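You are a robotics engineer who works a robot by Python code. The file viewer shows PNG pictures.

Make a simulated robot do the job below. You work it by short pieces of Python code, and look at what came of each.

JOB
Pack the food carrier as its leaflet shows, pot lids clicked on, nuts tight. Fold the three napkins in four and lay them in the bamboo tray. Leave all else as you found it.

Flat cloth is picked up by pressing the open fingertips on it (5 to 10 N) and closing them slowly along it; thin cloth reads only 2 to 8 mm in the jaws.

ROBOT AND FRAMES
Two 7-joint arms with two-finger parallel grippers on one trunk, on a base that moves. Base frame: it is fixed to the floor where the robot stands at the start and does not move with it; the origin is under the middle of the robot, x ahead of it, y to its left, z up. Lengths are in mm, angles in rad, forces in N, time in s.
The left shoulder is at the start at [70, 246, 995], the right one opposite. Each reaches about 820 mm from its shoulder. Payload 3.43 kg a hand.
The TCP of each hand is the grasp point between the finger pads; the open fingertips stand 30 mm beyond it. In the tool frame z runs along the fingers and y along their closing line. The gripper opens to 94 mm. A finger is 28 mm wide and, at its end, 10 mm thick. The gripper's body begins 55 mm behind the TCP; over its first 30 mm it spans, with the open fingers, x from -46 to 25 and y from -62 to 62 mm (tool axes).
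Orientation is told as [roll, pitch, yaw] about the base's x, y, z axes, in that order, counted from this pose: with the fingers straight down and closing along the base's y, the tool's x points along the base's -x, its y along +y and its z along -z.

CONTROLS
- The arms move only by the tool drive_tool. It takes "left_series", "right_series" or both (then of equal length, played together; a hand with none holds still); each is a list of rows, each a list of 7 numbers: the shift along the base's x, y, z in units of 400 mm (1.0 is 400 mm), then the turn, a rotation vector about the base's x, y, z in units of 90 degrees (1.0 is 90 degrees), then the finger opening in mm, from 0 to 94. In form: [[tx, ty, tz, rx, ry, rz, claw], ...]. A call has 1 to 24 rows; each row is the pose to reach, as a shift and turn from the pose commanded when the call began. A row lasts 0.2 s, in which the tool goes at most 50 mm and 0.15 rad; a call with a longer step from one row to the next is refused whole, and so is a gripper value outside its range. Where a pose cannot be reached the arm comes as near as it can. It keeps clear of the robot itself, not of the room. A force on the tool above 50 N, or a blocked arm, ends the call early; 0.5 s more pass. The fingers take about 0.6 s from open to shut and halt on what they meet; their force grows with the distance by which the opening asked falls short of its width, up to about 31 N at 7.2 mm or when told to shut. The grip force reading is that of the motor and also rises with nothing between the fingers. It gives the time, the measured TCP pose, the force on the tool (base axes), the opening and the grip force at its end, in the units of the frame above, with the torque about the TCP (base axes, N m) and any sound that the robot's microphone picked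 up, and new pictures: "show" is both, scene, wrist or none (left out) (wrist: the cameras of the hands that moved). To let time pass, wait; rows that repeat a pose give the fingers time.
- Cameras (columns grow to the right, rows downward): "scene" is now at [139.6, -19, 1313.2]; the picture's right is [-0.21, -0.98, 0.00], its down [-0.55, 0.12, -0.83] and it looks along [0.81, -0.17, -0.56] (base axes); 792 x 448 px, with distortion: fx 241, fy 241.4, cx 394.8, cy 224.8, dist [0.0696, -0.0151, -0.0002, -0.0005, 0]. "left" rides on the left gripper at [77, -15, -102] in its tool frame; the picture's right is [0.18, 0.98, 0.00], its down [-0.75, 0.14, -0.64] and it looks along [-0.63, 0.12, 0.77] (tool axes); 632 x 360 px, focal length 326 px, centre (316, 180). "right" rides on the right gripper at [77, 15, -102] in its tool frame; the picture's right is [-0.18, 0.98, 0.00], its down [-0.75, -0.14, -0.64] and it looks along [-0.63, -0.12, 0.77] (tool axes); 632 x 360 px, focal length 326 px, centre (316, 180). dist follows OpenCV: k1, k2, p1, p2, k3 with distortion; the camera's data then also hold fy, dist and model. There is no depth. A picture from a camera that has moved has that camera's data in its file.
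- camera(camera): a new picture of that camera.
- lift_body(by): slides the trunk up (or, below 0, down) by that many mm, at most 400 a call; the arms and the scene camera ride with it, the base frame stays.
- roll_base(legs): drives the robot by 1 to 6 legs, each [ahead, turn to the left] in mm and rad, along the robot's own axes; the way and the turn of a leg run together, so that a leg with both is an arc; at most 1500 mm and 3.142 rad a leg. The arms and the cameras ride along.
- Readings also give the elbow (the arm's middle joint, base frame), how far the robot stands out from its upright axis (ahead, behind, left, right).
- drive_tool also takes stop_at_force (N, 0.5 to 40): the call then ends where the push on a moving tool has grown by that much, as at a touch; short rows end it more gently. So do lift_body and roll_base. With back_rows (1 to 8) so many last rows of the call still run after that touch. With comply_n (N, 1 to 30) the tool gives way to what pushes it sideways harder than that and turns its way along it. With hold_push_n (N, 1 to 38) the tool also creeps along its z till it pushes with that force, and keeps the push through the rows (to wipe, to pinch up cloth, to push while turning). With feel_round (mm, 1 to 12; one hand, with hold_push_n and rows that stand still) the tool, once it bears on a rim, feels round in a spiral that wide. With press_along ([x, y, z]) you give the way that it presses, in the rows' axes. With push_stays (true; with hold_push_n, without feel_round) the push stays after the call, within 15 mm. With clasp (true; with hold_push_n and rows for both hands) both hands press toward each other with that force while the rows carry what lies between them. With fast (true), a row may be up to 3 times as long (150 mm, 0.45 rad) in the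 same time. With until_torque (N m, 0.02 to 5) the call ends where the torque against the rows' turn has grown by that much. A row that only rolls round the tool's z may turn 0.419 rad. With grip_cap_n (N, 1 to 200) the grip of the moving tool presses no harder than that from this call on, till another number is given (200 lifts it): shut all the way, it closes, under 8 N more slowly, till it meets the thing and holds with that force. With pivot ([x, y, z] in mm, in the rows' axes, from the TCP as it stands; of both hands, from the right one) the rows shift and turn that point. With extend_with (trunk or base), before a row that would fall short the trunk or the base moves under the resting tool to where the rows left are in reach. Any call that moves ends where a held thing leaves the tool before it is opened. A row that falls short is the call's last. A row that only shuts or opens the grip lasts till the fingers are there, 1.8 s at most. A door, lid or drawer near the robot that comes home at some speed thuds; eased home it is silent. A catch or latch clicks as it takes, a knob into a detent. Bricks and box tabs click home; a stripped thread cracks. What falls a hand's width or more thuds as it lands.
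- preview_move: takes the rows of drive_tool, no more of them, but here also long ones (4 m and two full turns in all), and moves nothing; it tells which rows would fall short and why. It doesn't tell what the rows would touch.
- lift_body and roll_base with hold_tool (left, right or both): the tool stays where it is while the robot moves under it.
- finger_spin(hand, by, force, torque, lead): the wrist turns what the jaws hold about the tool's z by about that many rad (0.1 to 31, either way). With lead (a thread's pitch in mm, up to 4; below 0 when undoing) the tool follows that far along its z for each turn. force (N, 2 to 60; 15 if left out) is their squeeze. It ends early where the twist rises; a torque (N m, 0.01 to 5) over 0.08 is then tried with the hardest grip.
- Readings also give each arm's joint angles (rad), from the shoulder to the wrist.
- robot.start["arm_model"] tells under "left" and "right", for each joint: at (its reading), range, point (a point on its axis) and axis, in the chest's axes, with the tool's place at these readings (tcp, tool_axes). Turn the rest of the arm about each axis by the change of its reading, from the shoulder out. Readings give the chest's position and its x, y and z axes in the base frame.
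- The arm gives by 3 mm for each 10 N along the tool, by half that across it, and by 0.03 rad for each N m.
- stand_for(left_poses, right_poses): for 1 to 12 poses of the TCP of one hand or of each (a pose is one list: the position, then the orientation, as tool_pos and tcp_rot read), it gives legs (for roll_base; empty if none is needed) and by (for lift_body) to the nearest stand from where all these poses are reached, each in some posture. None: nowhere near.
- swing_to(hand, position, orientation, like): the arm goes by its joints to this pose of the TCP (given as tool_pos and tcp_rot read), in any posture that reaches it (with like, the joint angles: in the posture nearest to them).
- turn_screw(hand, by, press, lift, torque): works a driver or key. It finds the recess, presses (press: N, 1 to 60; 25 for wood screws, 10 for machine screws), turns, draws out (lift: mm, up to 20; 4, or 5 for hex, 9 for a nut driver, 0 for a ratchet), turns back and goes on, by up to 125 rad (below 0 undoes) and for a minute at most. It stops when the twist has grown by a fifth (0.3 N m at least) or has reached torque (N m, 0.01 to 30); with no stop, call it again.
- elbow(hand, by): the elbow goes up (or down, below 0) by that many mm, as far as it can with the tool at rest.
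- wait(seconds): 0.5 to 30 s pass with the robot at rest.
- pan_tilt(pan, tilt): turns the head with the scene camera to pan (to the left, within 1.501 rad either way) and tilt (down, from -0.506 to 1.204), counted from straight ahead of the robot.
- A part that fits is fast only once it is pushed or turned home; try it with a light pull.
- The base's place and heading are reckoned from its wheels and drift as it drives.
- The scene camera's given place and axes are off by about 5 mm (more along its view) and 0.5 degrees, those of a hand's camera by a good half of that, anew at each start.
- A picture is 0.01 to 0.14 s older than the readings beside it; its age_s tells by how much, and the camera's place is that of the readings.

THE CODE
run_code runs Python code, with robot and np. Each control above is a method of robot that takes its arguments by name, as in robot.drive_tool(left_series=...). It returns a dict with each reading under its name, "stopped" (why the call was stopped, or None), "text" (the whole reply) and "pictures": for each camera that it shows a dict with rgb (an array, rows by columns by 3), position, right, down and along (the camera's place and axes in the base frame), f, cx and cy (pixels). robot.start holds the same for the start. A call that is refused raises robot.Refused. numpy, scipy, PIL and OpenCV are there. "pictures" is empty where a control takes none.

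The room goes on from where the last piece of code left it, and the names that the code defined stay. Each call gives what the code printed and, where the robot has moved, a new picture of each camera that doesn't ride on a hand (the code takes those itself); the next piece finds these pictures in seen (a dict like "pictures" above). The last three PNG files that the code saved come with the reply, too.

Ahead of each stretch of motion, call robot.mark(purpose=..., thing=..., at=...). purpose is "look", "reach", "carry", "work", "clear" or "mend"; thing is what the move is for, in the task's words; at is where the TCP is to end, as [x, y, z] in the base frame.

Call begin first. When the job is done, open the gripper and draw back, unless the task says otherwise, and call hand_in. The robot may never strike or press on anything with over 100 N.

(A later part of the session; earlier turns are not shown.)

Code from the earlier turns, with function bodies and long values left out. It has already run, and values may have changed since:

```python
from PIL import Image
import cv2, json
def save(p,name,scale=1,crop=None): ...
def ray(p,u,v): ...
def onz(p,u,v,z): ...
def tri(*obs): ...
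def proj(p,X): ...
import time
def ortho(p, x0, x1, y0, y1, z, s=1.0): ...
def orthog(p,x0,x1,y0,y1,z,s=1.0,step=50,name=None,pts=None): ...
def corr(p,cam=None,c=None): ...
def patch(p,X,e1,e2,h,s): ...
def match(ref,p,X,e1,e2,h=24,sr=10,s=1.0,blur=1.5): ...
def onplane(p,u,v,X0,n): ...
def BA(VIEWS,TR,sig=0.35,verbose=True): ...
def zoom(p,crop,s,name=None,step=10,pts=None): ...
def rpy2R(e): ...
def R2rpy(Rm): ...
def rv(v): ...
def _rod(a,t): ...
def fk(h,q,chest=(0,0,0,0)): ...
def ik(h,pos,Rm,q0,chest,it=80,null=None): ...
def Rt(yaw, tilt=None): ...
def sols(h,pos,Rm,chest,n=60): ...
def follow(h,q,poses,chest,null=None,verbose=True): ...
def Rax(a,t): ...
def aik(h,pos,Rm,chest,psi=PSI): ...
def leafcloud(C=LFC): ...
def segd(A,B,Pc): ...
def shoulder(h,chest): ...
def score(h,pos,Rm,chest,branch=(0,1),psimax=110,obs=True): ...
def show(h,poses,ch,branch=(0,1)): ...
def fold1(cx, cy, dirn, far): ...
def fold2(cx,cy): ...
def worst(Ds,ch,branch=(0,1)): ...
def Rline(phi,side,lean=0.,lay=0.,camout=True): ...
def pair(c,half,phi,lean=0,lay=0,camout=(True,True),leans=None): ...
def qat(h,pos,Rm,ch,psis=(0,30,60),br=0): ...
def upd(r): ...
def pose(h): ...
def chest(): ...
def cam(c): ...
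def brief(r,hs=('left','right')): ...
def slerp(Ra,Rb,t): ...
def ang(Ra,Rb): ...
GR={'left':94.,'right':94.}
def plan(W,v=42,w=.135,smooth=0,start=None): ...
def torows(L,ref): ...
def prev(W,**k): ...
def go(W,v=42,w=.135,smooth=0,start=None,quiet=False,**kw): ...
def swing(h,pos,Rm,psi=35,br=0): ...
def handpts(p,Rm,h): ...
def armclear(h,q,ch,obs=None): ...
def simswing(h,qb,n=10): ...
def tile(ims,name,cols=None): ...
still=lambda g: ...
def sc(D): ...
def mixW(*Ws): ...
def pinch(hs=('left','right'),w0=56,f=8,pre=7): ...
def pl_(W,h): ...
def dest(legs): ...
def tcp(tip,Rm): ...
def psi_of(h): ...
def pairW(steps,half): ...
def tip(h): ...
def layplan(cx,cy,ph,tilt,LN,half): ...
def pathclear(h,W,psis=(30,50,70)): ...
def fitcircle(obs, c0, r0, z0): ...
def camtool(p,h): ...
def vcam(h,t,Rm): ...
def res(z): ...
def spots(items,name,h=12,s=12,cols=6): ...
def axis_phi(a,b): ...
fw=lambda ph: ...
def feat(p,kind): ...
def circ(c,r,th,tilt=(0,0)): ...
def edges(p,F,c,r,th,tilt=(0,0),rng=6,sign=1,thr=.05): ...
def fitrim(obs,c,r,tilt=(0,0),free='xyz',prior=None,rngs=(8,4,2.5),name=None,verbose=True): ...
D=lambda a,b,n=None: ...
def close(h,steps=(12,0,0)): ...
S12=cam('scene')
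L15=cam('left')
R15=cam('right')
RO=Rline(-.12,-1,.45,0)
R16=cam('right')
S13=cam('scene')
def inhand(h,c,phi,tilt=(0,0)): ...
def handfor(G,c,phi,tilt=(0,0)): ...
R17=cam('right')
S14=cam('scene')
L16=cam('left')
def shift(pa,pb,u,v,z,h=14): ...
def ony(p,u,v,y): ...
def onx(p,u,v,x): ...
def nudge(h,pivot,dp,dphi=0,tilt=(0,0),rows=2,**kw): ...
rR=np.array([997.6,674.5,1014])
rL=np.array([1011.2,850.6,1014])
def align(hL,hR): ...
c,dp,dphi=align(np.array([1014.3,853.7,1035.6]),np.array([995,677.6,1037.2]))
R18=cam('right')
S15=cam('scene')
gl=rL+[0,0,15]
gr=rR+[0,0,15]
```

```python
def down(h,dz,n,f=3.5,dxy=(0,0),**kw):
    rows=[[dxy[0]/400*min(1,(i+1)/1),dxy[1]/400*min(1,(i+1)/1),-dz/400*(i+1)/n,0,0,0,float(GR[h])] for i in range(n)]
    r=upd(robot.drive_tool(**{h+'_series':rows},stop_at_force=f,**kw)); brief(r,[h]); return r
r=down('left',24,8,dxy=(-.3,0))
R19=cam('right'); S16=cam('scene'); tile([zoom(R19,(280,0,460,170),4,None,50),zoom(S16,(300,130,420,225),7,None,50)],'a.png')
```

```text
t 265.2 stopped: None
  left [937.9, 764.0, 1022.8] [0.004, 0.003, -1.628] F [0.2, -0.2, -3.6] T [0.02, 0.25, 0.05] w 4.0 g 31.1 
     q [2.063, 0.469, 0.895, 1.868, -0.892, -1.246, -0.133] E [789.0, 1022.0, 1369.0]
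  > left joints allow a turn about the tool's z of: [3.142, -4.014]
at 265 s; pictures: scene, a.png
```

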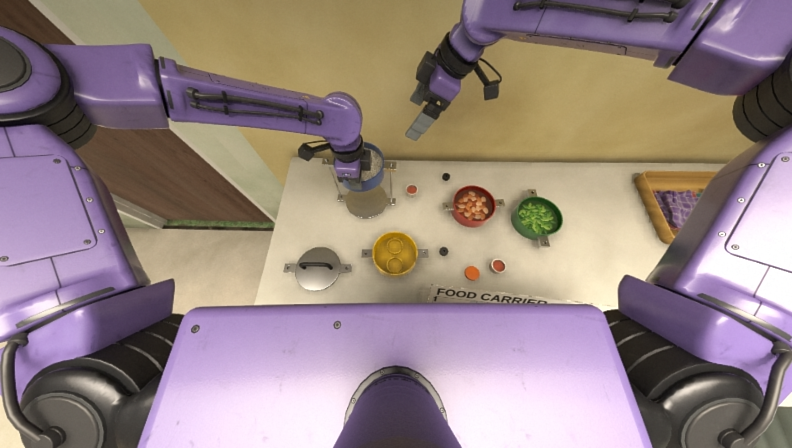

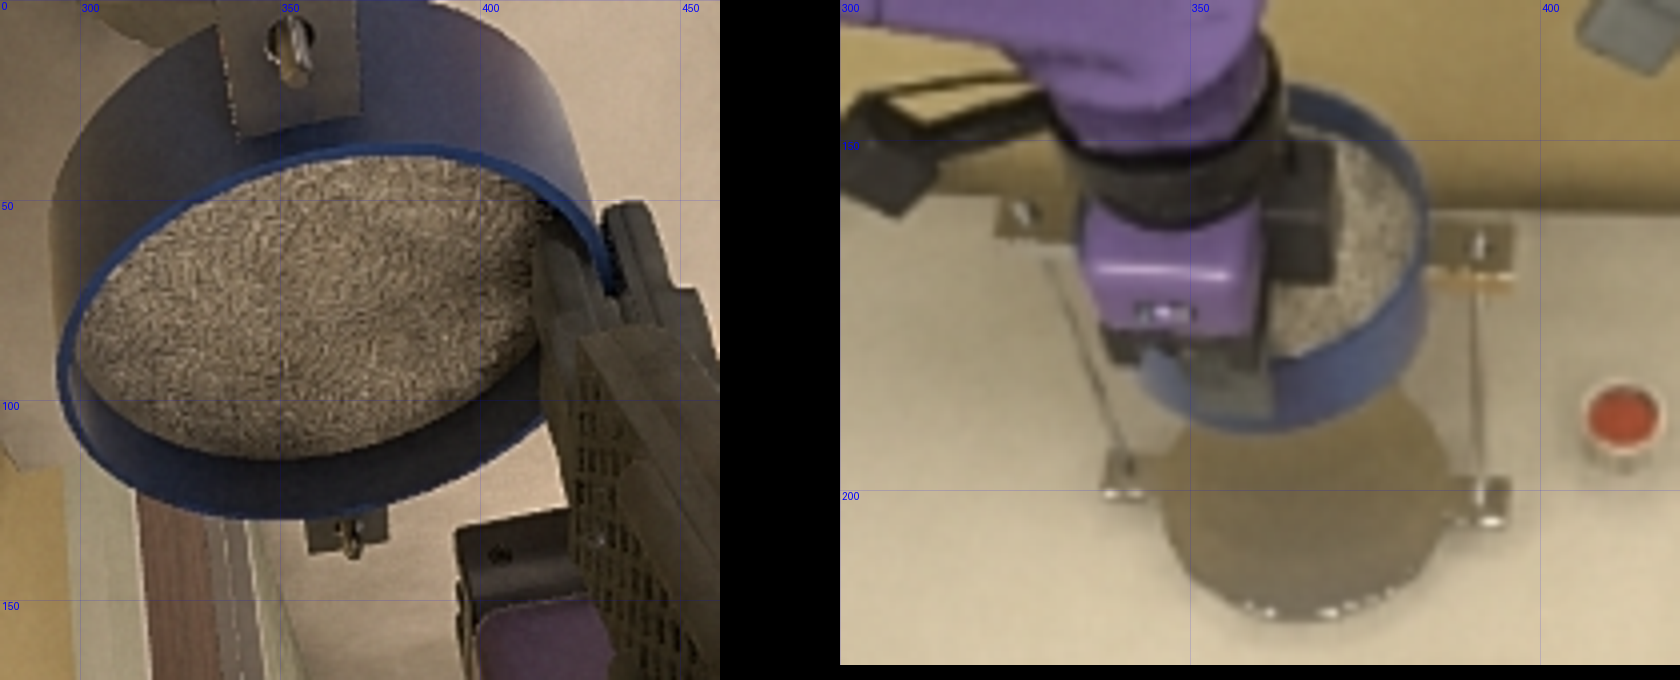

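```python
r=down('left',166,22,f=4.5)
L17=cam('left'); S16=cam('scene'); tile([zoom(L17,(250,0,632,220),2,None,100),zoom(S16,(300,130,420,225),6,None,50)],'a.png')
```

```text
t 272.5 stopped: stopped in row 22 (left hand): the force on the tool changed by as much as was asked; the commanded pose now lies on the row's line, as far along as the tool got
  left [937.5, 764.6, 865.3] [0.004, 0.005, -1.628] F [0.5, -0.5, -3.4] T [0.03, 0.23, 0.03] w 4.0 g 31.3 
     q [1.726, 0.333, 0.78, 1.672, -1.216, -0.965, -0.141] E [824.0, 987.0, 1280.0]
  > left joints allow a turn about the tool's z of: [2.967, -4.189]
  > stopped in row 22 (left hand): the force on the tool changed by as much as was asked; the commanded pose now lies on the row's line, as far along as the tool got
at 272 s; pictures: scene, a.png
```

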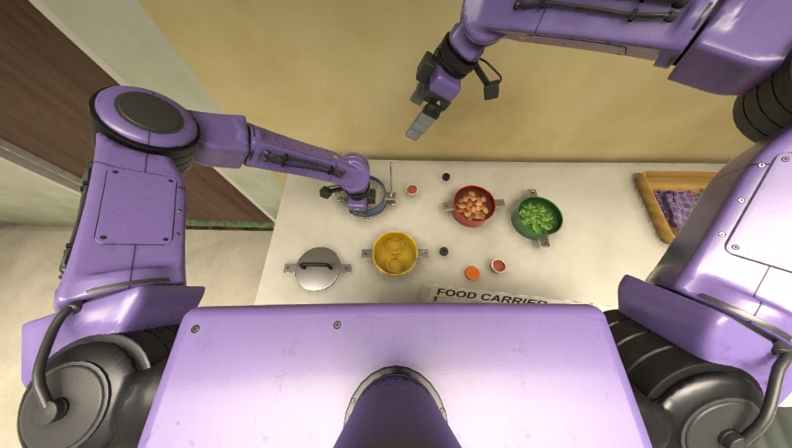

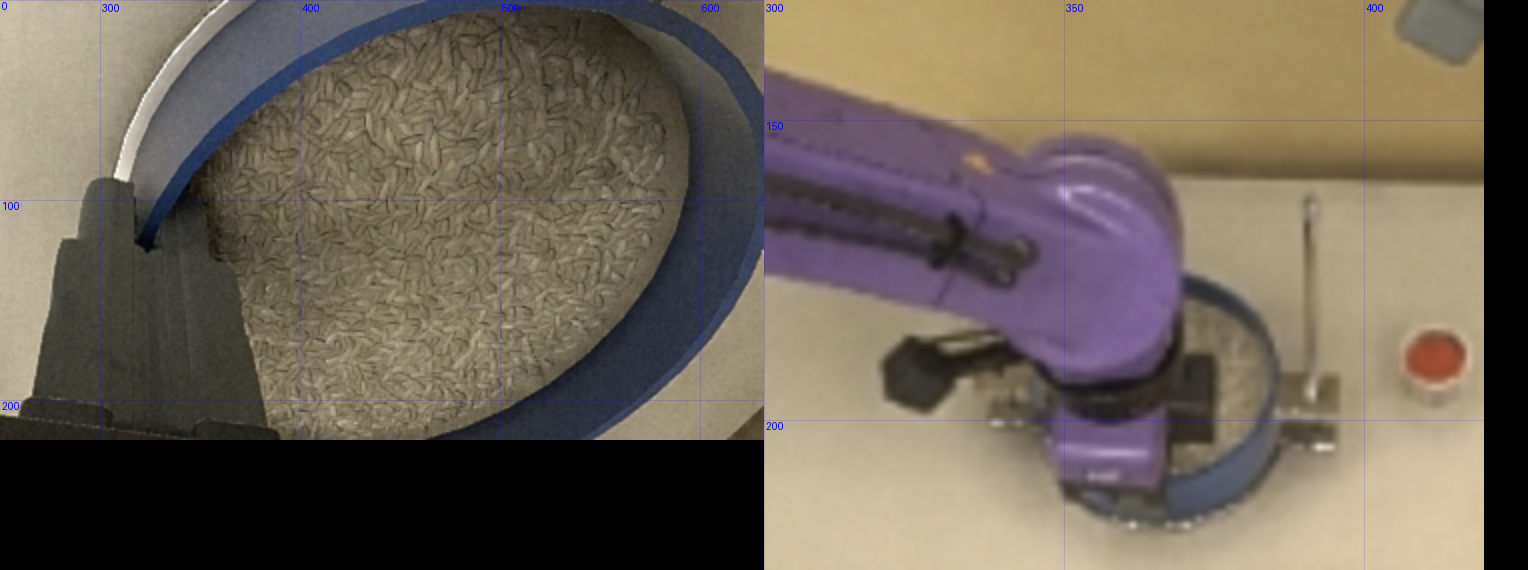

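```python
robot.mark(purpose='clear',thing='blue tin',at=[938,765,1100])
t,Rm=pose('left')
go({'left':[(t-[0,0,.8],Rm,None),(None,None,22,2)]},quiet=True)
spots([('redL',R15,264,50),('redL',S12,446.5,206),('redR',S12,500.5,202.5),('grN',S12,544,241.5),('grF',S12,533,192),('yelR',R15,381,83.5),('yelR',S12,425,252.5),('yelL',R15,388,171.5),('yelL',S12,366,252.5),('yelL',L15,225,114),('covR',L15,205,51.5),('covR',R15,406,182),('covR',S12,348,268),('covL',S12,288.5,268)],'a.png',h=10,s=11,cols=7)
RLo=Rline(-.15,1,.42,0); pLo=np.array([1062,900,1187.])
v=vcam('left',pLo,RLo); print(v['position'],proj(v,[rR,rL,rR+[0,0,22],rL+[0,0,22]]).round(0).tolist(),score('left',pLo,RLo,chest()))
```

```text
[1064.02 1013.41 1253.88] [[274.0, 122.0], [269.0, -12.0], [271.0, 137.0], [264.0, 7.0]] (np.float64(0.9415930248675817), array([ 2.  ,  0.75,  1.18,  1.24, -0.29, -1.78, -0.76]), array([ 757.44, 1088.49, 1343.99]))
at 274 s; pictures: scene, a.png
```

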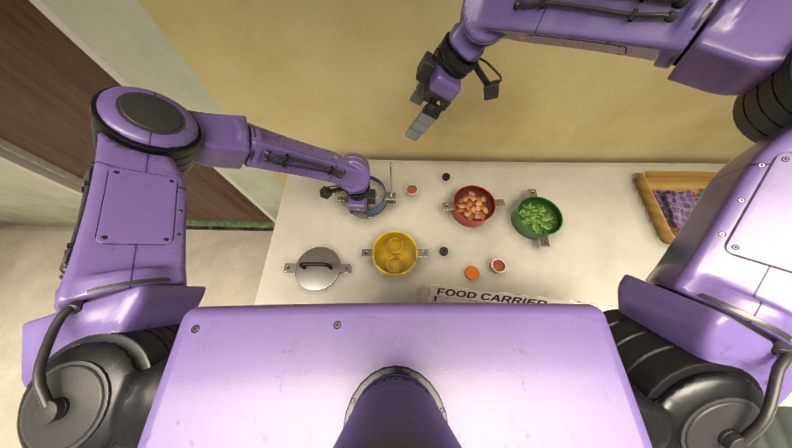

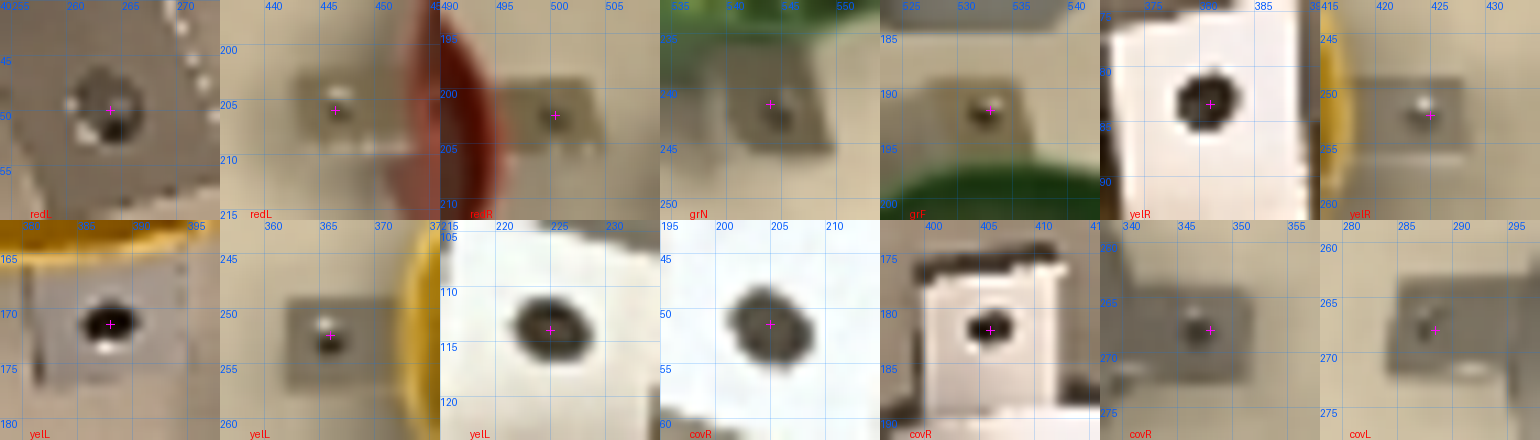

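```python
PT={'redL':[(R15,263.8,49.7),(S12,446.8,205.4)],'yelR':[(R15,380.7,83.3),(S12,424.6,252.1)],'yelL':[(R15,387.9,171.6),(S12,365.8,252.3),(L15,225.2,114)],'covR':[(L15,205,51.8),(R15,406,182),(S12,347,267.8)]}
H={k:tri(*PT[k])[0] for k in PT}
for k in PT: print(k,*tri(*PT[k]))
H['redR']=onz(S12,500.2,202.2,H['redL'][2]); H['grN']=onz(S12,544.4,241.9,H['redL'][2]); H['grF']=onz(S12,532.7,191.9,H['redL'][2]); H['covL']=onz(S12,287.8,267.7,H['covR'][2])
print(H,np.linalg.norm(H['redL']-H['redR']),np.linalg.norm(H['grN']-H['grF']))
cR=(H['redL']+H['redR'])/2; phR=axis_phi(H['redL'],H['redR']); gR=cR-66*fw(phR); RRd=Rt(np.pi/2+phR); print(cR,phR)
RLo=Rline(-.15,1,.33,0); pLo=np.array([1062,915,1178.])
v=vcam('left',pLo,RLo); print(v['position'],proj(v,[rR,rL,rR+[0,0,22],rL+[0,0,22]]).round(0).tolist())
tL,RmL=pose('left')
W={'left':[(tL+[0,0,60],RmL,22),(tL+[-5,5,215],RmL,50),(pLo,RLo,94)],'right':[([1000,570,1150],slerp(RO,RRd,.3),80),([945,450,1050],slerp(RO,RRd,.8),45),([gR[0],gR[1],925],RRd,28)]}
robot.mark(purpose='reach',thing='red tin',at=[float(gR[0]),float(gR[1]),857])
if prev(mixW(W,{'left':[(pLo,RLo,94)],'right':[([gR[0],gR[1],857],RRd,28)]})): go(W,smooth=1)
time.sleep(.5); R20=cam('right'); L18=cam('left'); save(R20,'r.png',1.5); save(L18,'l.png',1.5)
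```

```text
redL [963.92 492.63 839.54] [0.8, 0.8]
yelR [802.48 573.79 843.38] [0.5, 0.5]
yelL [801.22 751.23 840.66] [0.8, 1.1, 0.4]
covR [762.42 809.87 810.42] [0.1, 0.1, 0.1]
{'redL': array([963.92, 492.63, 839.54]), 'yelR': array([802.48, 573.79, 843.38]), 'yelL': array([801.22, 751.23, 840.66]), 'covR': array([762.42, 809.87, 810.42]), 'redR': array([976.92, 317.76, 839.54]), 'grN': array([839.66, 210.62, 839.54]), 'grF': array([1015.83,  205.65,  839.54]), 'covL': array([763.43, 987.71, 810.42])} 175.35601837222225 176.23338656377862
[970.42 405.2  839.54] 0.07420741284588743
[1063.05 1022.02 1254.71] [[271.0, 155.0], [267.0, 34.0], [269.0, 169.0], [263.0, 51.0]]
preview 14 rows: every row is in reach
t 276.5 stopped: None
  left [1062.4, 915.2, 1178.2] [0.0, -0.33, -1.724] F [-1.9, 1.4, -1.4] T [-0.29, -0.22, 0.11] w 94.0 g 0.0 
     q [2.072, 0.731, 1.058, 1.255, -0.311, -1.756, -0.792] E [754.0, 1085.0, 1357.0]
  right [904.1, 400.5, 925.4] [0.002, 0.002, 1.646] F [0.6, -0.1, -0.1] T [0.03, 0.08, 0.02] w 27.9 g 0.0 
     q [2.105, 0.841, 0.487, 2.026, -1.246, -0.974, -0.412] E [740.0, 212.0, 1339.0]
  > left joints allow a turn about the tool's z of: [2.967, -4.538]
  > right joints allow a turn about the tool's z of: [5.236, -2.618]
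at 277 s; pictures: scene, r.png, l.png
```

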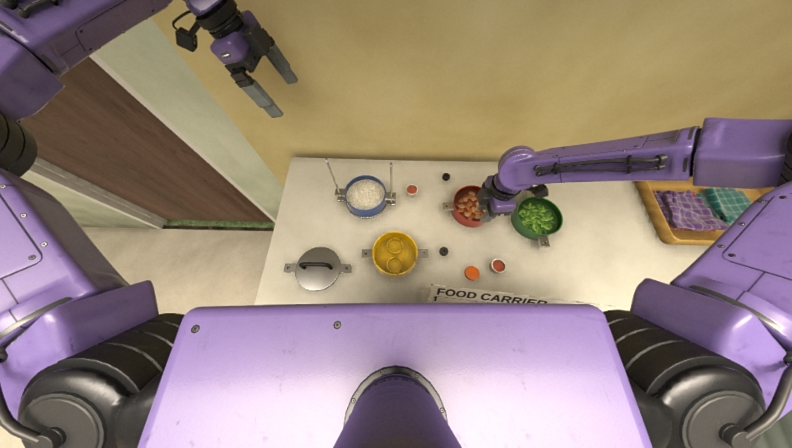

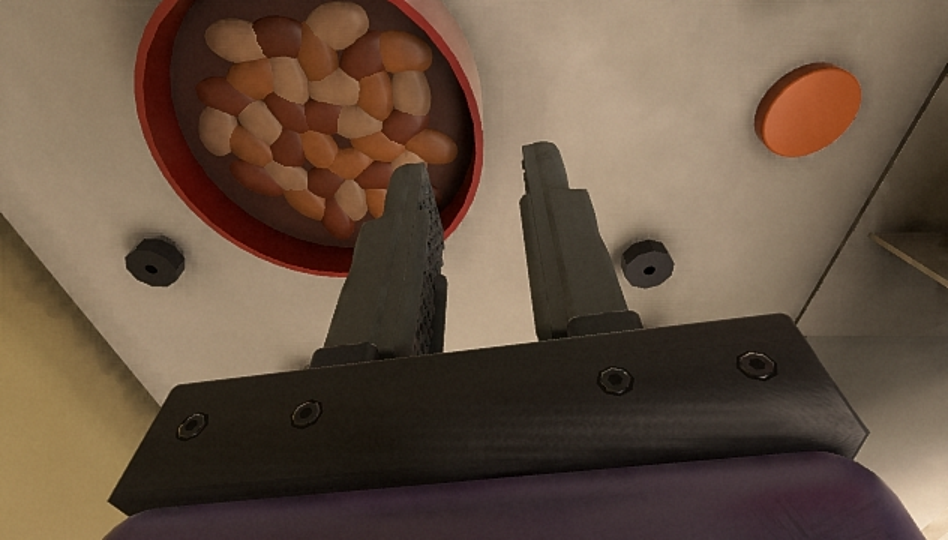

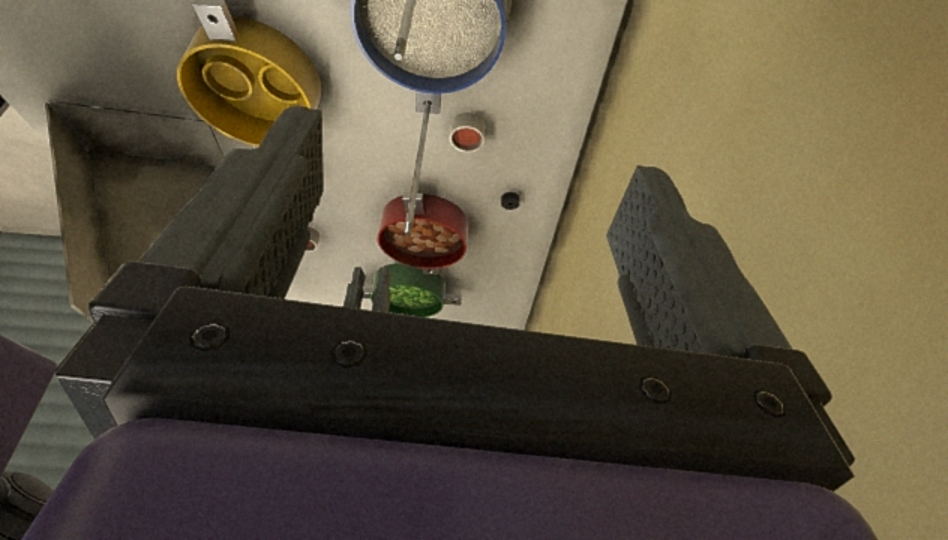

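```python
x=fitrim([(R20,'red',D(-30,85),1,0,0),(R20,'red',D(135,175),1,0,0)],[970,405,845],67.7,free='xyz',name='a.png')
y=fitrim([(R20,'red',D(-20,70),-1,0,0,.02)],[x[0],x[1],826],64.7,free='z',rngs=(10,5,3))
S17=cam('scene')
spots([('rL',L18,265.5,38),('rR',L18,272,154),('SrL',S17,326,159),('SrR',S17,391,163)],'b.png',h=12,s=14,cols=4)
print(proj(L18,[rL,rR]),proj(S17,[rL,rR]))
```

```text
fit [971.32 403.77 841.23  67.7 ] tilt [0.0, 0.0] n 50 inl 35 med 0.47 sd [0.144, 0.228, 0.222]
fit [971.32 403.77 822.38  64.7 ] tilt [0.0, 0.0] n 31 inl 16 med 0.78 sd [0.198]
[[267.29  34.27]
 [271.59 155.5 ]] [[325.81 158.4 ]
 [391.26 163.22]]
at 277 s; pictures: a.png, b.png
```

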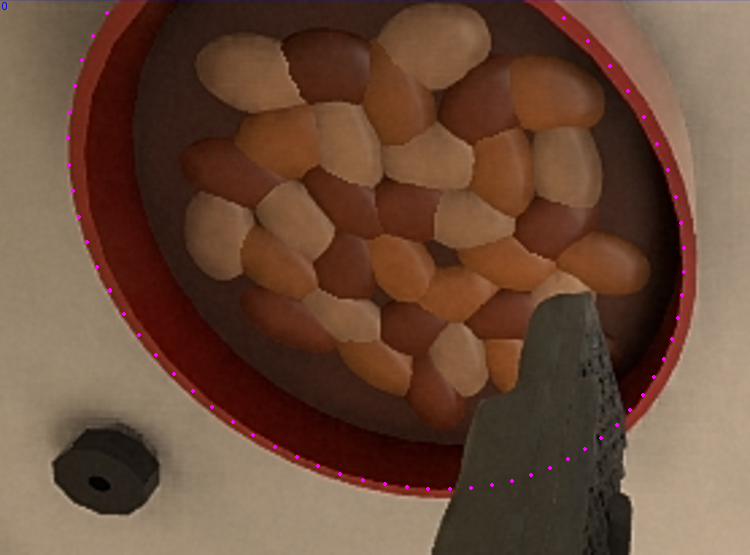

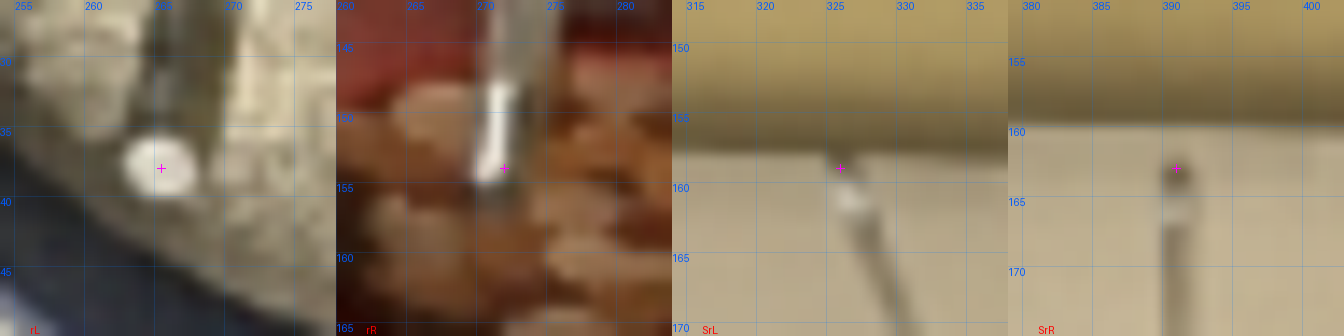

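```python
_feat0=feat
def feat(p,kind):
    a=p['rgb'].astype(float)
    if kind=='-G': return -a[...,1]/150
    if kind=='-R': return -a[...,0]/150
    if kind=='-B': return -a[...,2]/150
    return _feat0(p,kind)
x=fitrim([(R20,'-G',D(-25,85),1,0,0),(R20,'-G',D(140,175),1,0,0)],[970,405,845],67.7,free='xyz',name='a.png')
print('rL',tri((L18,265.5,38),(S17,325.9,158.5)),tri((L18,265.5,38),(R16,367.5,138.6)))
print('rR',tri((L18,271.5,155.8),(S17,391,163)),tri((L18,271.5,155.8),(R17,354.2,17.8)))
```

```text
fit [968.48 403.71 845.85  67.7 ] tilt [0.0, 0.0] n 49 inl 49 med 0.07 sd [0.107, 0.174, 0.166]
rL (array([1009.48,  849.18, 1016.36]), [0.6, 0.6]) (array([1010.37,  848.03, 1015.49]), [0.7, 0.7])
rR (array([ 997.64,  675.17, 1014.9 ]), [0.0, 0.0]) (array([ 997.39,  673.79, 1013.99]), [0.0, 0.0])
at 277 s; pictures: a.png
```

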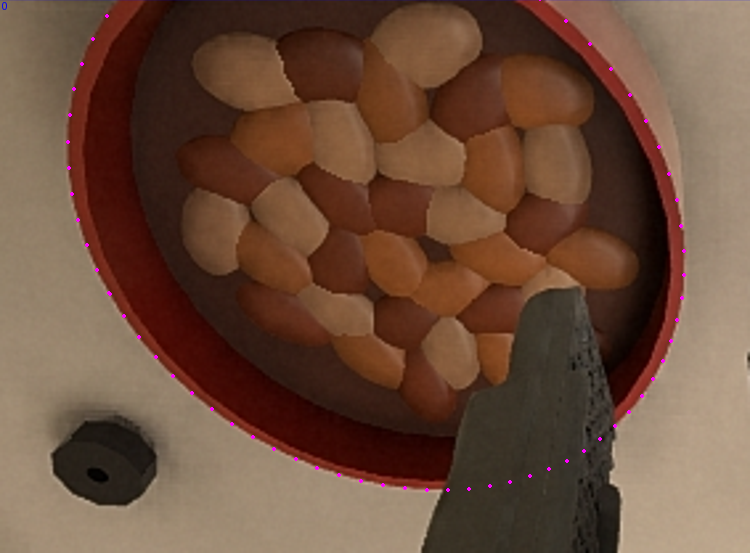

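```python
cR=np.array([968.5,404,845.3]); gR=cR-65.5*fw(phR)
go({'right':[([gR[0],gR[1],882],RRd,18)]},v=25,quiet=True)
r=down('right',22.5,5,f=4)
close('right',(8,0,0))
G=inhand('right',cR,phR); print(G[0])
rL=np.array([1009.8,849.5,1015.5]); rR=np.array([997.6,674.8,1014.8]); cF=(rR+rL)/2; phF=axis_phi(rL,rR)
t,Rm=pose('right'); p1,Rh=handfor(G,[cF[0],cF[1],1085],phF); p2,_=handfor(G,[cF[0],cF[1],1043],phF)
robot.mark(purpose='carry',thing='red tin',at=[float(x) for x in p2-[0,0,145]])
W={'right':[(t+[0,0,10],Rm,None,2),(t+[0,0,50],Rm,None,2),([915,470,1080],slerp(Rm,Rh,.3),None),([925,560,1105],slerp(Rm,Rh,.6),None),(p1,Rh,None),(p2,Rh,None,2)]}
if prev(mixW(W,{'right':[(p2-[0,0,150],Rh,None)]})):
    go(W,v=32,smooth=1)
    time.sleep(.5); L19=cam('left'); S18=cam('scene'); R21=cam('right'); tile([zoom(L19,(180,0,400,210),3.5,None,50),zoom(S18,(300,110,440,220),6,None,50)],'a.png')
```

```text
t 279.0 stopped: None
  right [904.2, 399.4, 859.3] [0.002, 0.002, 1.646] F [-0.5, -0.1, 0.7] T [0.02, -0.08, 0.01] w 18.1 g 0.0 
     q [1.901, 0.764, 0.503, 1.906, -1.379, -0.831, -0.398] E [767.0, 228.0, 1303.0]
  > right joints allow a turn about the tool's z of: [5.585, -2.618]
t 280.2 stopped: None
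  right [903.2, 399.4, 859.1] [0.0, 0.002, 1.646] F [-1.6, -0.4, 0.3] T [0.03, -0.14, 0.02] w 4.2 g 31.4 
     q [1.902, 0.764, 0.501, 1.909, -1.386, -0.829, -0.394] E [767.0, 228.0, 1303.0]
  > right joints allow a turn about the tool's z of: [5.585, -2.618]
[  0.29 -65.46  13.8 ]
preview 23 rows: every row is in reach
t 285.1 stopped: None
  right [939.1, 767.1, 1056.9] [0.0, 0.0, 1.504] F [0.2, 0.0, -3.1] T [0.02, 0.26, 0.02] w 4.2 g 31.5 
     q [2.091, -0.169, 0.949, 1.36, -0.471, -1.29, 0.037] E [802.0, 492.0, 1383.0]
  > right joints allow a turn about the tool's z of: [1.047, -3.491]
at 285 s; pictures: scene, a.png
```

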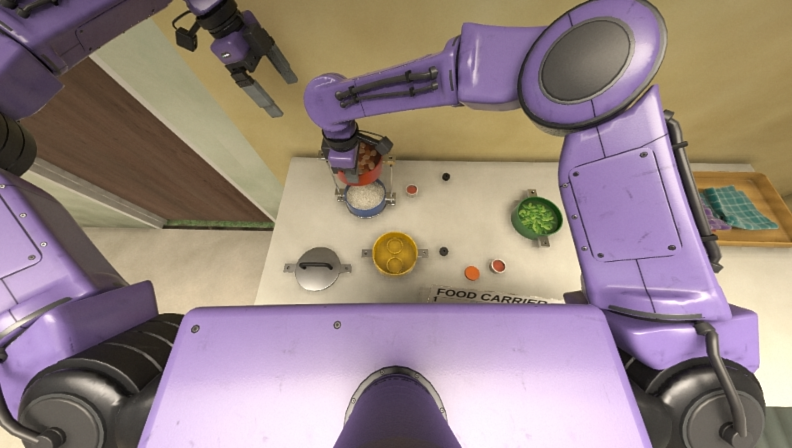

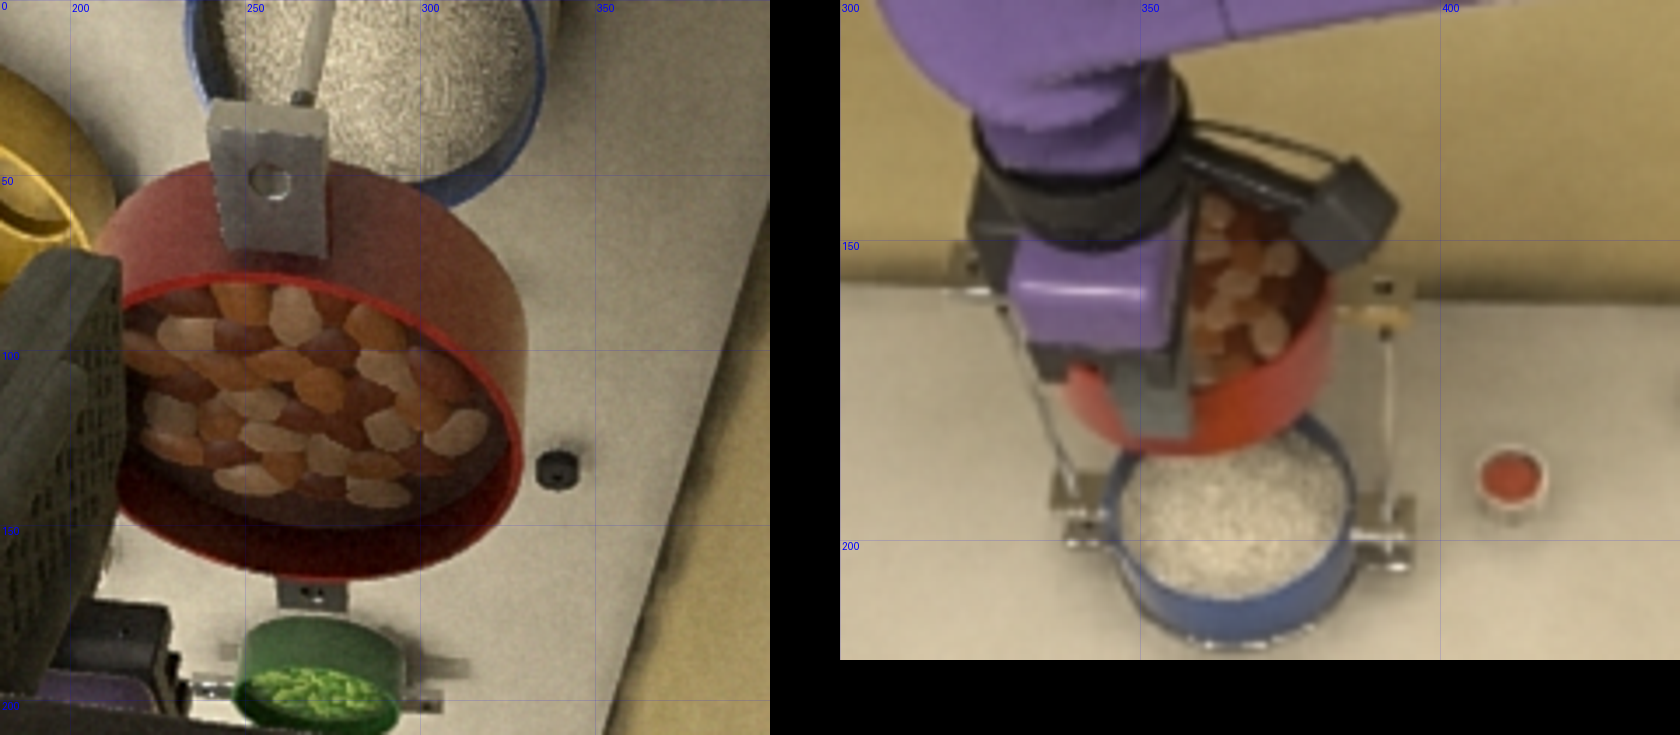

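```python
def holes(Po,Ps,g,name='a.png',h=12):
    it=[]
    for nm,p in (('o',Po),('s',Ps)):
        for k,X in (('L',rL),('R',rR)): it.append((nm+k,p,*proj(p,X+[0,0,g])[0]))
    print([(i[0],round(i[2],1),round(i[3],1)) for i in it]); spots(it,name,h=h,s=int(380/(2*h)),cols=4)
print(L19['position']-L18['position'],(L19['along']-L18['along'])*1000,[shift(L18,L19,u,v,805) for u,v in [(340,133),(180,50),(400,60)]])
holes(L19,S18,22,h=14)
```

```text
[ 0.6  -0.41 -0.4 ] [ 1.67  0.87 -1.5 ] [(np.float64(1.25), np.float64(-0.25), 0.76), (np.float64(0.0), np.float64(0.0), 0.95), (np.float64(-0.25), np.float64(0.25), 0.97)]
[('oL', np.float64(260.2), np.float64(54.2)), ('oR', np.float64(268.0), np.float64(170.7)), ('sL', np.float64(323.7), np.float64(152.9)), ('sR', np.float64(391.1), np.float64(157.6))]
at 285 s; pictures: a.png
```

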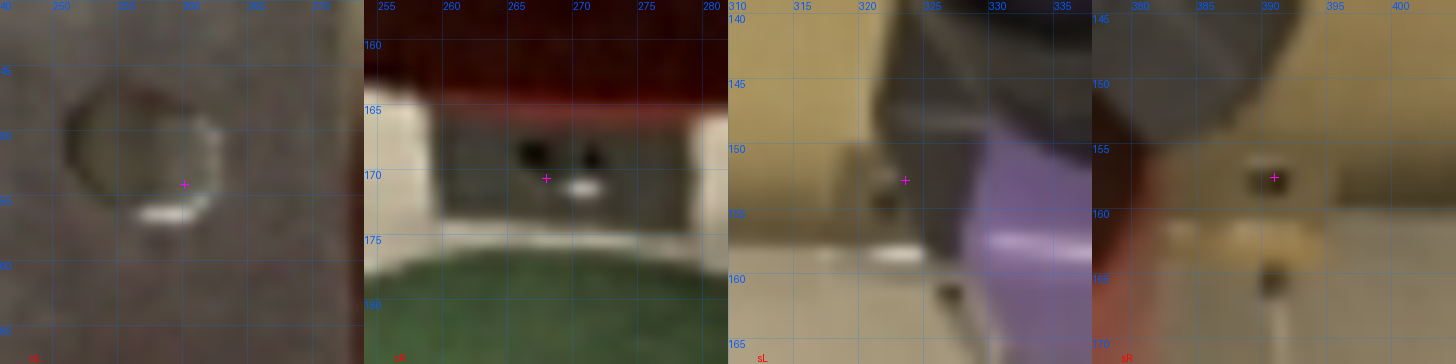

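```python
import inspect
hL=tri((L19,257.0,51.8),(S18,322.2,153.4)); hR=tri((L19,269.3,169.6),(S18,390.6,157.7))
print(hL,hR)
```

```text
(array([1007.57,  852.6 , 1038.44]), [0.3, 0.3]) (array([ 998.89,  675.85, 1035.39]), [0.4, 0.4])
at 285 s; pictures: none, as the robot has not moved
```

```python
c,dp,dphi=align(hL[0],hR[0])
t,_=pose('right')
robot.mark(purpose='carry',thing='red tin onto the frame rods',at=[float(t[0]+dp[0]),float(t[1]+dp[1]),910.])
nudge('right',c,[dp[0],dp[1],-7],dphi)
L20=cam('left'); S19=cam('scene'); holes(L20,S19,15)
```

```text
L [-2.23  3.1  22.94] R [ 1.29  1.05 20.59] dp [  0.47  -2.07 -21.76] dphi -0.0207 span 177.0
t 286.1 stopped: None
  right [939.2, 765.9, 1050.0] [-0.002, -0.002, 1.48] F [0.2, -0.4, -3.4] T [0.08, 0.24, 0.02] w 4.2 g 31.1 
     q [2.086, -0.175, 0.935, 1.363, -0.48, -1.267, 0.052] E [802.0, 493.0, 1381.0]
  > right joints allow a turn about the tool's z of: [1.047, -3.491]
[('oL', np.float64(261.9), np.float64(48.4)), ('oR', np.float64(269.0), np.float64(165.9)), ('sL', np.float64(324.5), np.float64(154.7)), ('sR', np.float64(391.1), np.float64(159.4))]
at 286 s; pictures: scene, a.png
```

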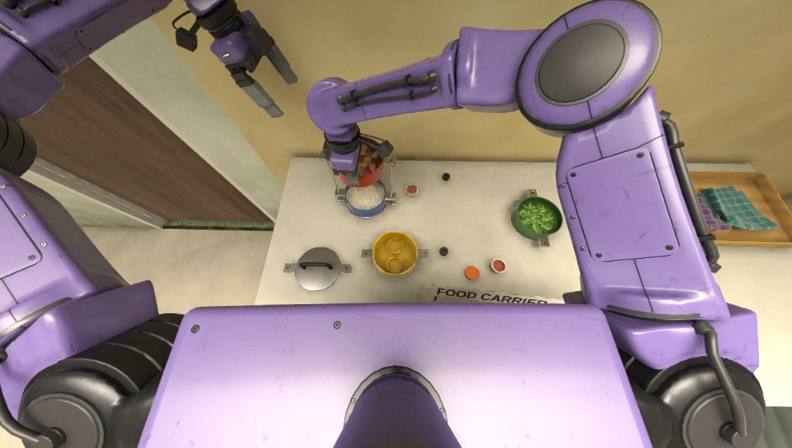

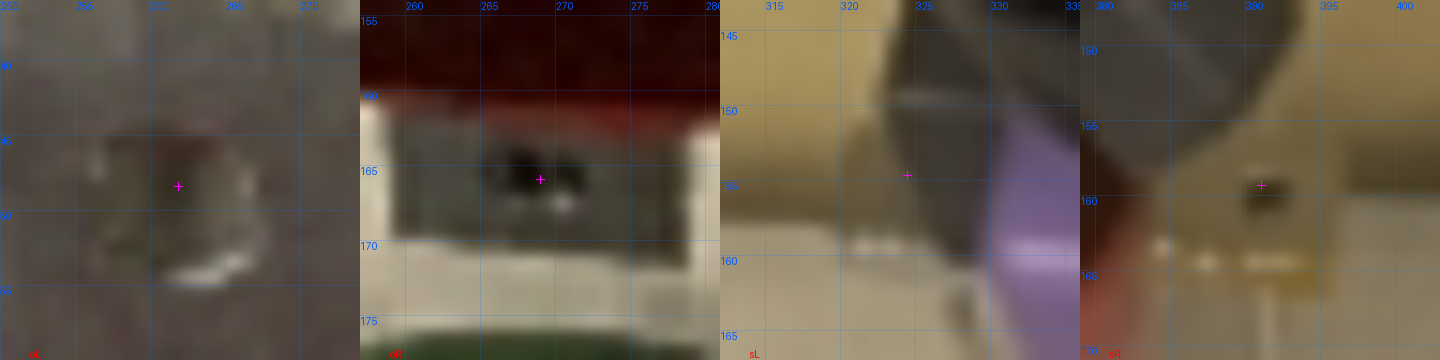

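```python
r=down('right',24,8)
L21=cam('left'); S20=cam('scene'); holes(L21,S20,-9,h=20)
```

```text
t 288.1 stopped: None
  right [939.4, 766.2, 1026.2] [-0.002, -0.002, 1.48] F [0.2, -0.3, -3.4] T [0.07, 0.26, 0.01] w 4.2 g 31.1 
     q [2.047, -0.194, 0.904, 1.354, -0.511, -1.216, 0.04] E [806.0, 498.0, 1370.0]
  > right joints allow a turn about the tool's z of: [1.047, -3.491]
[('oL', np.float64(266.0), np.float64(30.3)), ('oR', np.float64(271.5), np.float64(150.8)), ('sL', np.float64(326.9), np.float64(160.6)), ('sR', np.float64(391.3), np.float64(165.2))]
at 288 s; pictures: scene, a.png
```

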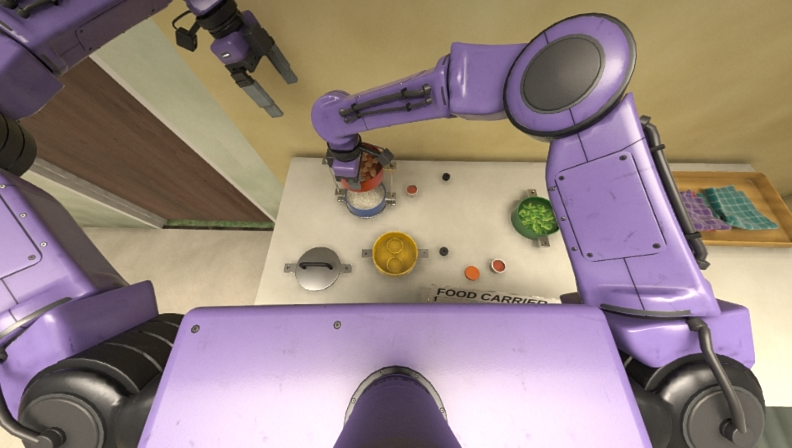

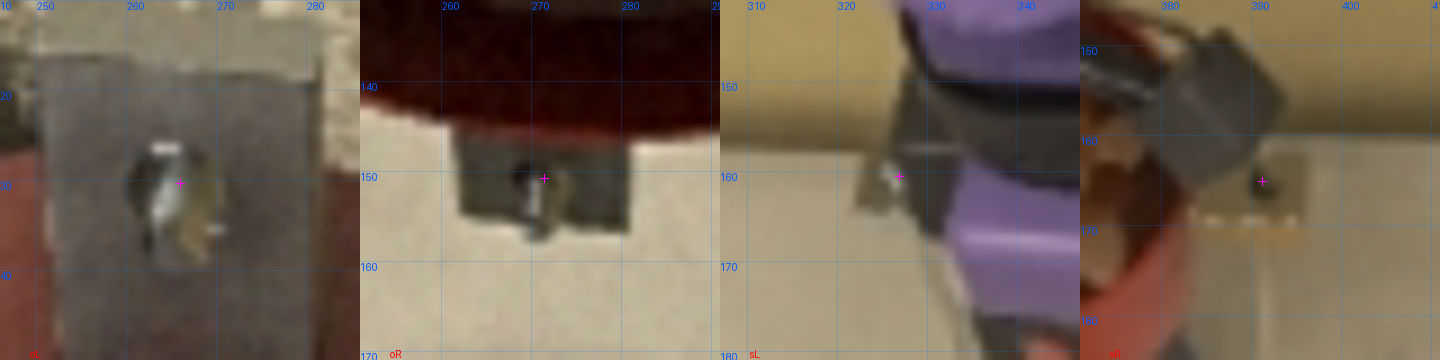

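```python
r=down('right',125,20,f=4.5); print(r['text'][:400])
L22=cam('left'); S21=cam('scene'); save(L22,'a.png') if 'save' in globals() else None
```

```text
t 293.6 stopped: stopped in row 20 (right hand): the force on the tool changed by as much as was asked; the commanded pose now lies on the row's line, as far along as the tool got
  right [939.8, 766.2, 914.4] [-0.007, 0.002, 1.48] F [0.5, 0.0, -2.1] T [0.01, 0.08, 0.01] w 4.2 g 31.2 
     q [1.787, -0.272, 0.798, 1.227, -0.705, -1.068, 0.031] E [820.0, 517.0, 1296.0]
  > right joints allow a turn about the tool's z of: [1.047, -3.316]
  > stopped in row 20 (right hand): the force on the tool changed by as much as was asked; the commanded pose now lies on the row's line, as far along as the tool got
clock: 293.6
left_tool_pos: [1062.7, 915.2, 1177.8]
left_tcp_rot: [0.0, -0.328, -1.723]
left_wrist_force: [-1.4, 2.0, -1.7]
left_torque: [-0.38, -0.17, 0.08]
left_gripper_width: 94.0
left_finger_force: 0.1
left_joint angles: [2.073, 0.731, 1.058, 1.258, -0.314, -1.752, -0.791]
left_elbow: [754.0, 1085.0, 1357.0]
right_tool_pos: [939.8, 766.2, 914.4]
right_tcp_rot: [-0.007, 0.002, 1.48]
right_wrist
at 294 s; pictures: scene, a.png
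```

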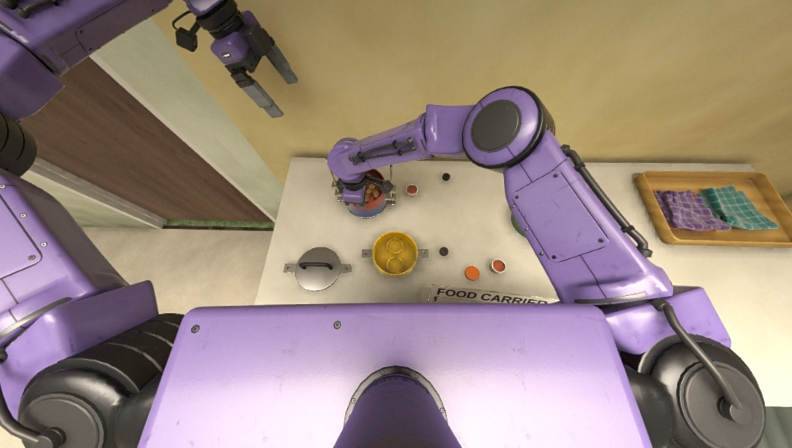

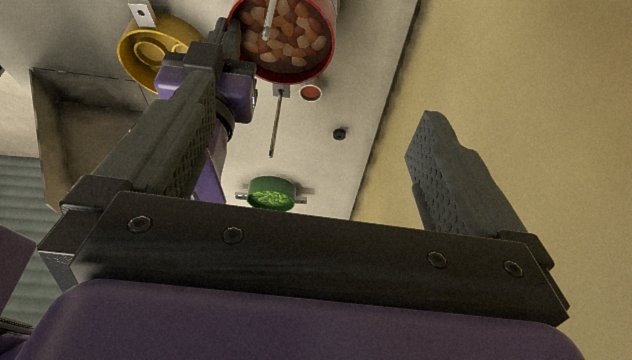

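```python
R22=cam('right'); save(R22,'b.png')
zoom(L22,(200,0,380,130),6,'a.png',20)
zoom(S21,(320,140,430,230),9,'c.png',20)
print(r['text'])
```

```text
clock: 293.6
left_tool_pos: [1062.7, 915.2, 1177.8]
left_tcp_rot: [0.0, -0.328, -1.723]
left_wrist_force: [-1.4, 2.0, -1.7]
left_torque: [-0.38, -0.17, 0.08]
left_gripper_width: 94.0
left_finger_force: 0.1
left_joint angles: [2.073, 0.731, 1.058, 1.258, -0.314, -1.752, -0.791]
left_elbow: [754.0, 1085.0, 1357.0]
right_tool_pos: [939.8, 766.2, 914.4]
right_tcp_rot: [-0.007, 0.002, 1.48]
right_wrist_force: [0.5, 0.0, -2.1]
right_torque: [0.01, 0.08, 0.01]
right_gripper_width: 4.2
right_finger_force: 31.2
right_joint angles: [1.787, -0.272, 0.798, 1.227, -0.705, -1.068, 0.031]
right_elbow: [820.0, 517.0, 1296.0]
right joints allow a turn about the tool's z of: [1.047, -3.316]
trunk travel left (down, up): [-838.0, 2.0]
robot x, y, heading: [479.1, 660.0, 0.009]
stands out: [660.0, 270.0, 500.0, 310.0]
chest position: [477.7, 662.5, 1257.9]
chest axes: [[1.0, 0.0096, -0.0004], [-0.0096, 1.0, -0.0002], [0.0004, 0.0002, 1.0]]
head pan, tilt: [0.0, 1.15]
stopped in row 20 (right hand): the force on the tool changed by as much as was asked; the commanded pose now lies on the row's line, as far along as the tool got
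at 294 s; pictures: b.png, a.png, c.png
```

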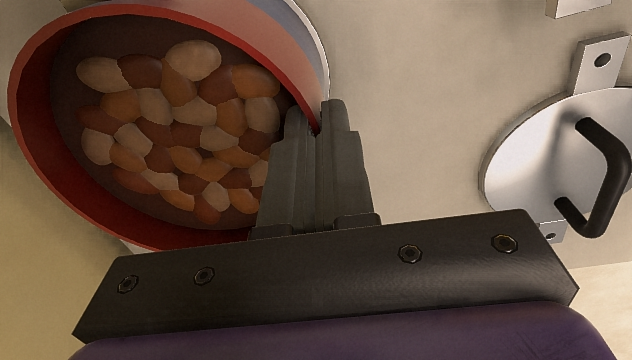

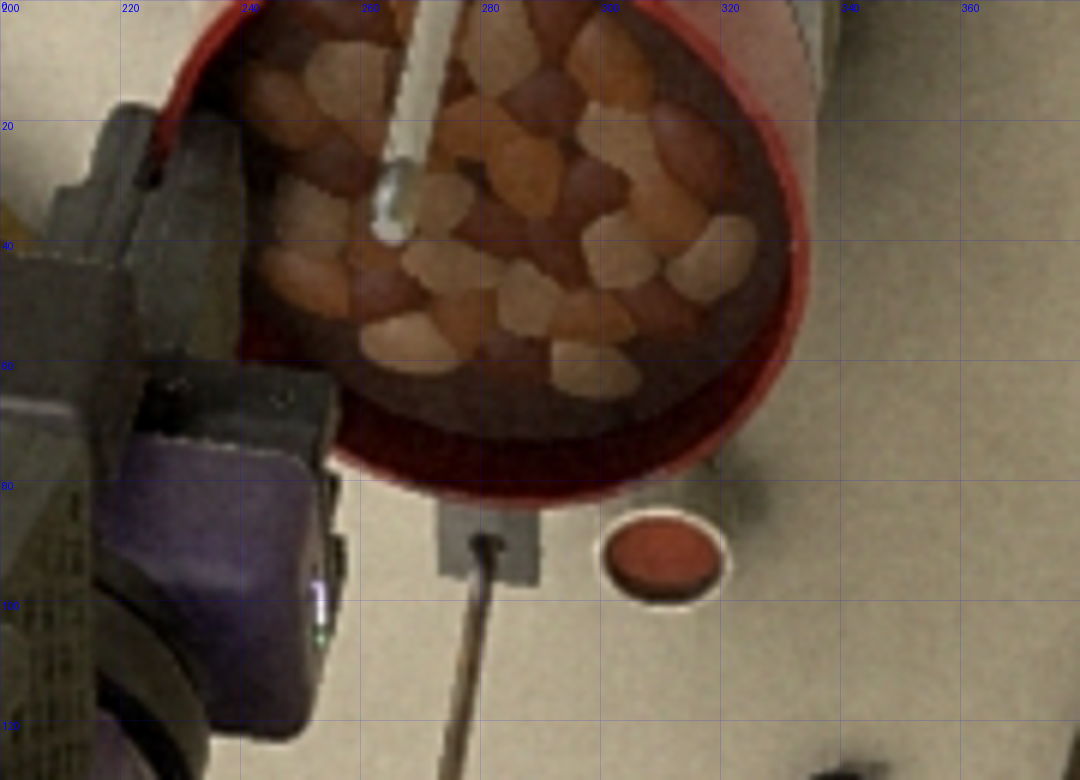

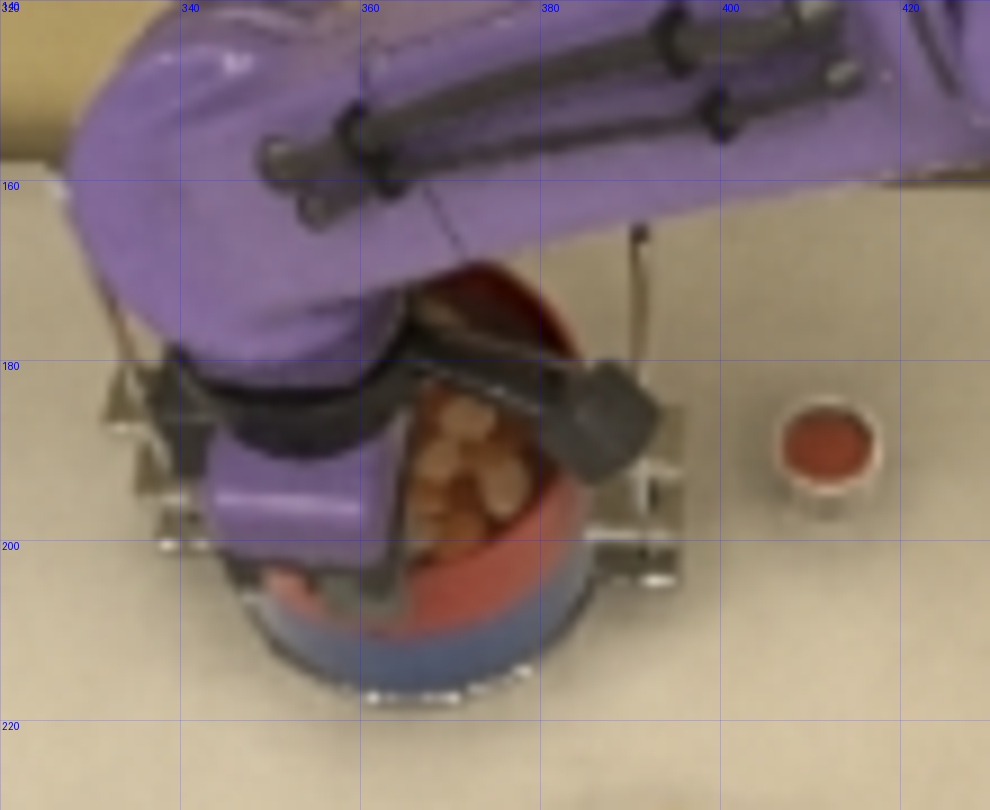

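```python
x=fitrim([(R22,'-G',D(-100,120),1,0,0),(L22,'-G',D(-150,30),1,0,0)],[1003.7,762.2,900],67.7,name='b.png')
gc=(np.array(H['grN'])+np.array(H['grF']))/2; print(gc, H)
gphi=np.arctan2(H['grF'][1]-H['grN'][1],H['grF'][0]-H['grN'][0]); print(gphi)
t,Rm=pose('right')
gp=np.array([gc[0]-65.5*np.sin(gphi),gc[1]+65.5*np.cos(gphi),858.])
W={'right':[(t+[0,0,-.8],Rm,4,1),(t+[0,0,-.8],Rm,20,2),(t+[0,0,90],Rm,20),(np.array([925,600,1020.]),Rt(1.05),22),(gp+[0,0,70],Rt(gphi),22)]}
prev(W)
```

```text
fit [1002.97  760.65  901.05   67.7 ] tilt [0.0, 0.0] n 102 inl 86 med 0.23 sd [0.115, 0.035, 0.1]
[927.75 208.14 839.54] {'redL': array([963.92, 492.63, 839.54]), 'yelR': array([802.48, 573.79, 843.38]), 'yelL': array([801.22, 751.23, 840.66]), 'covR': array([762.42, 809.87, 810.42]), 'redR': array([976.92, 317.76, 839.54]), 'grN': array([839.66, 210.62, 839.54]), 'grF': array([1015.83,  205.65,  839.54]), 'covL': array([763.43, 987.71, 810.42])}
-0.028212032943977002
preview 19 rows: every row is in reach
at 294 s; pictures: scene, b.png
```

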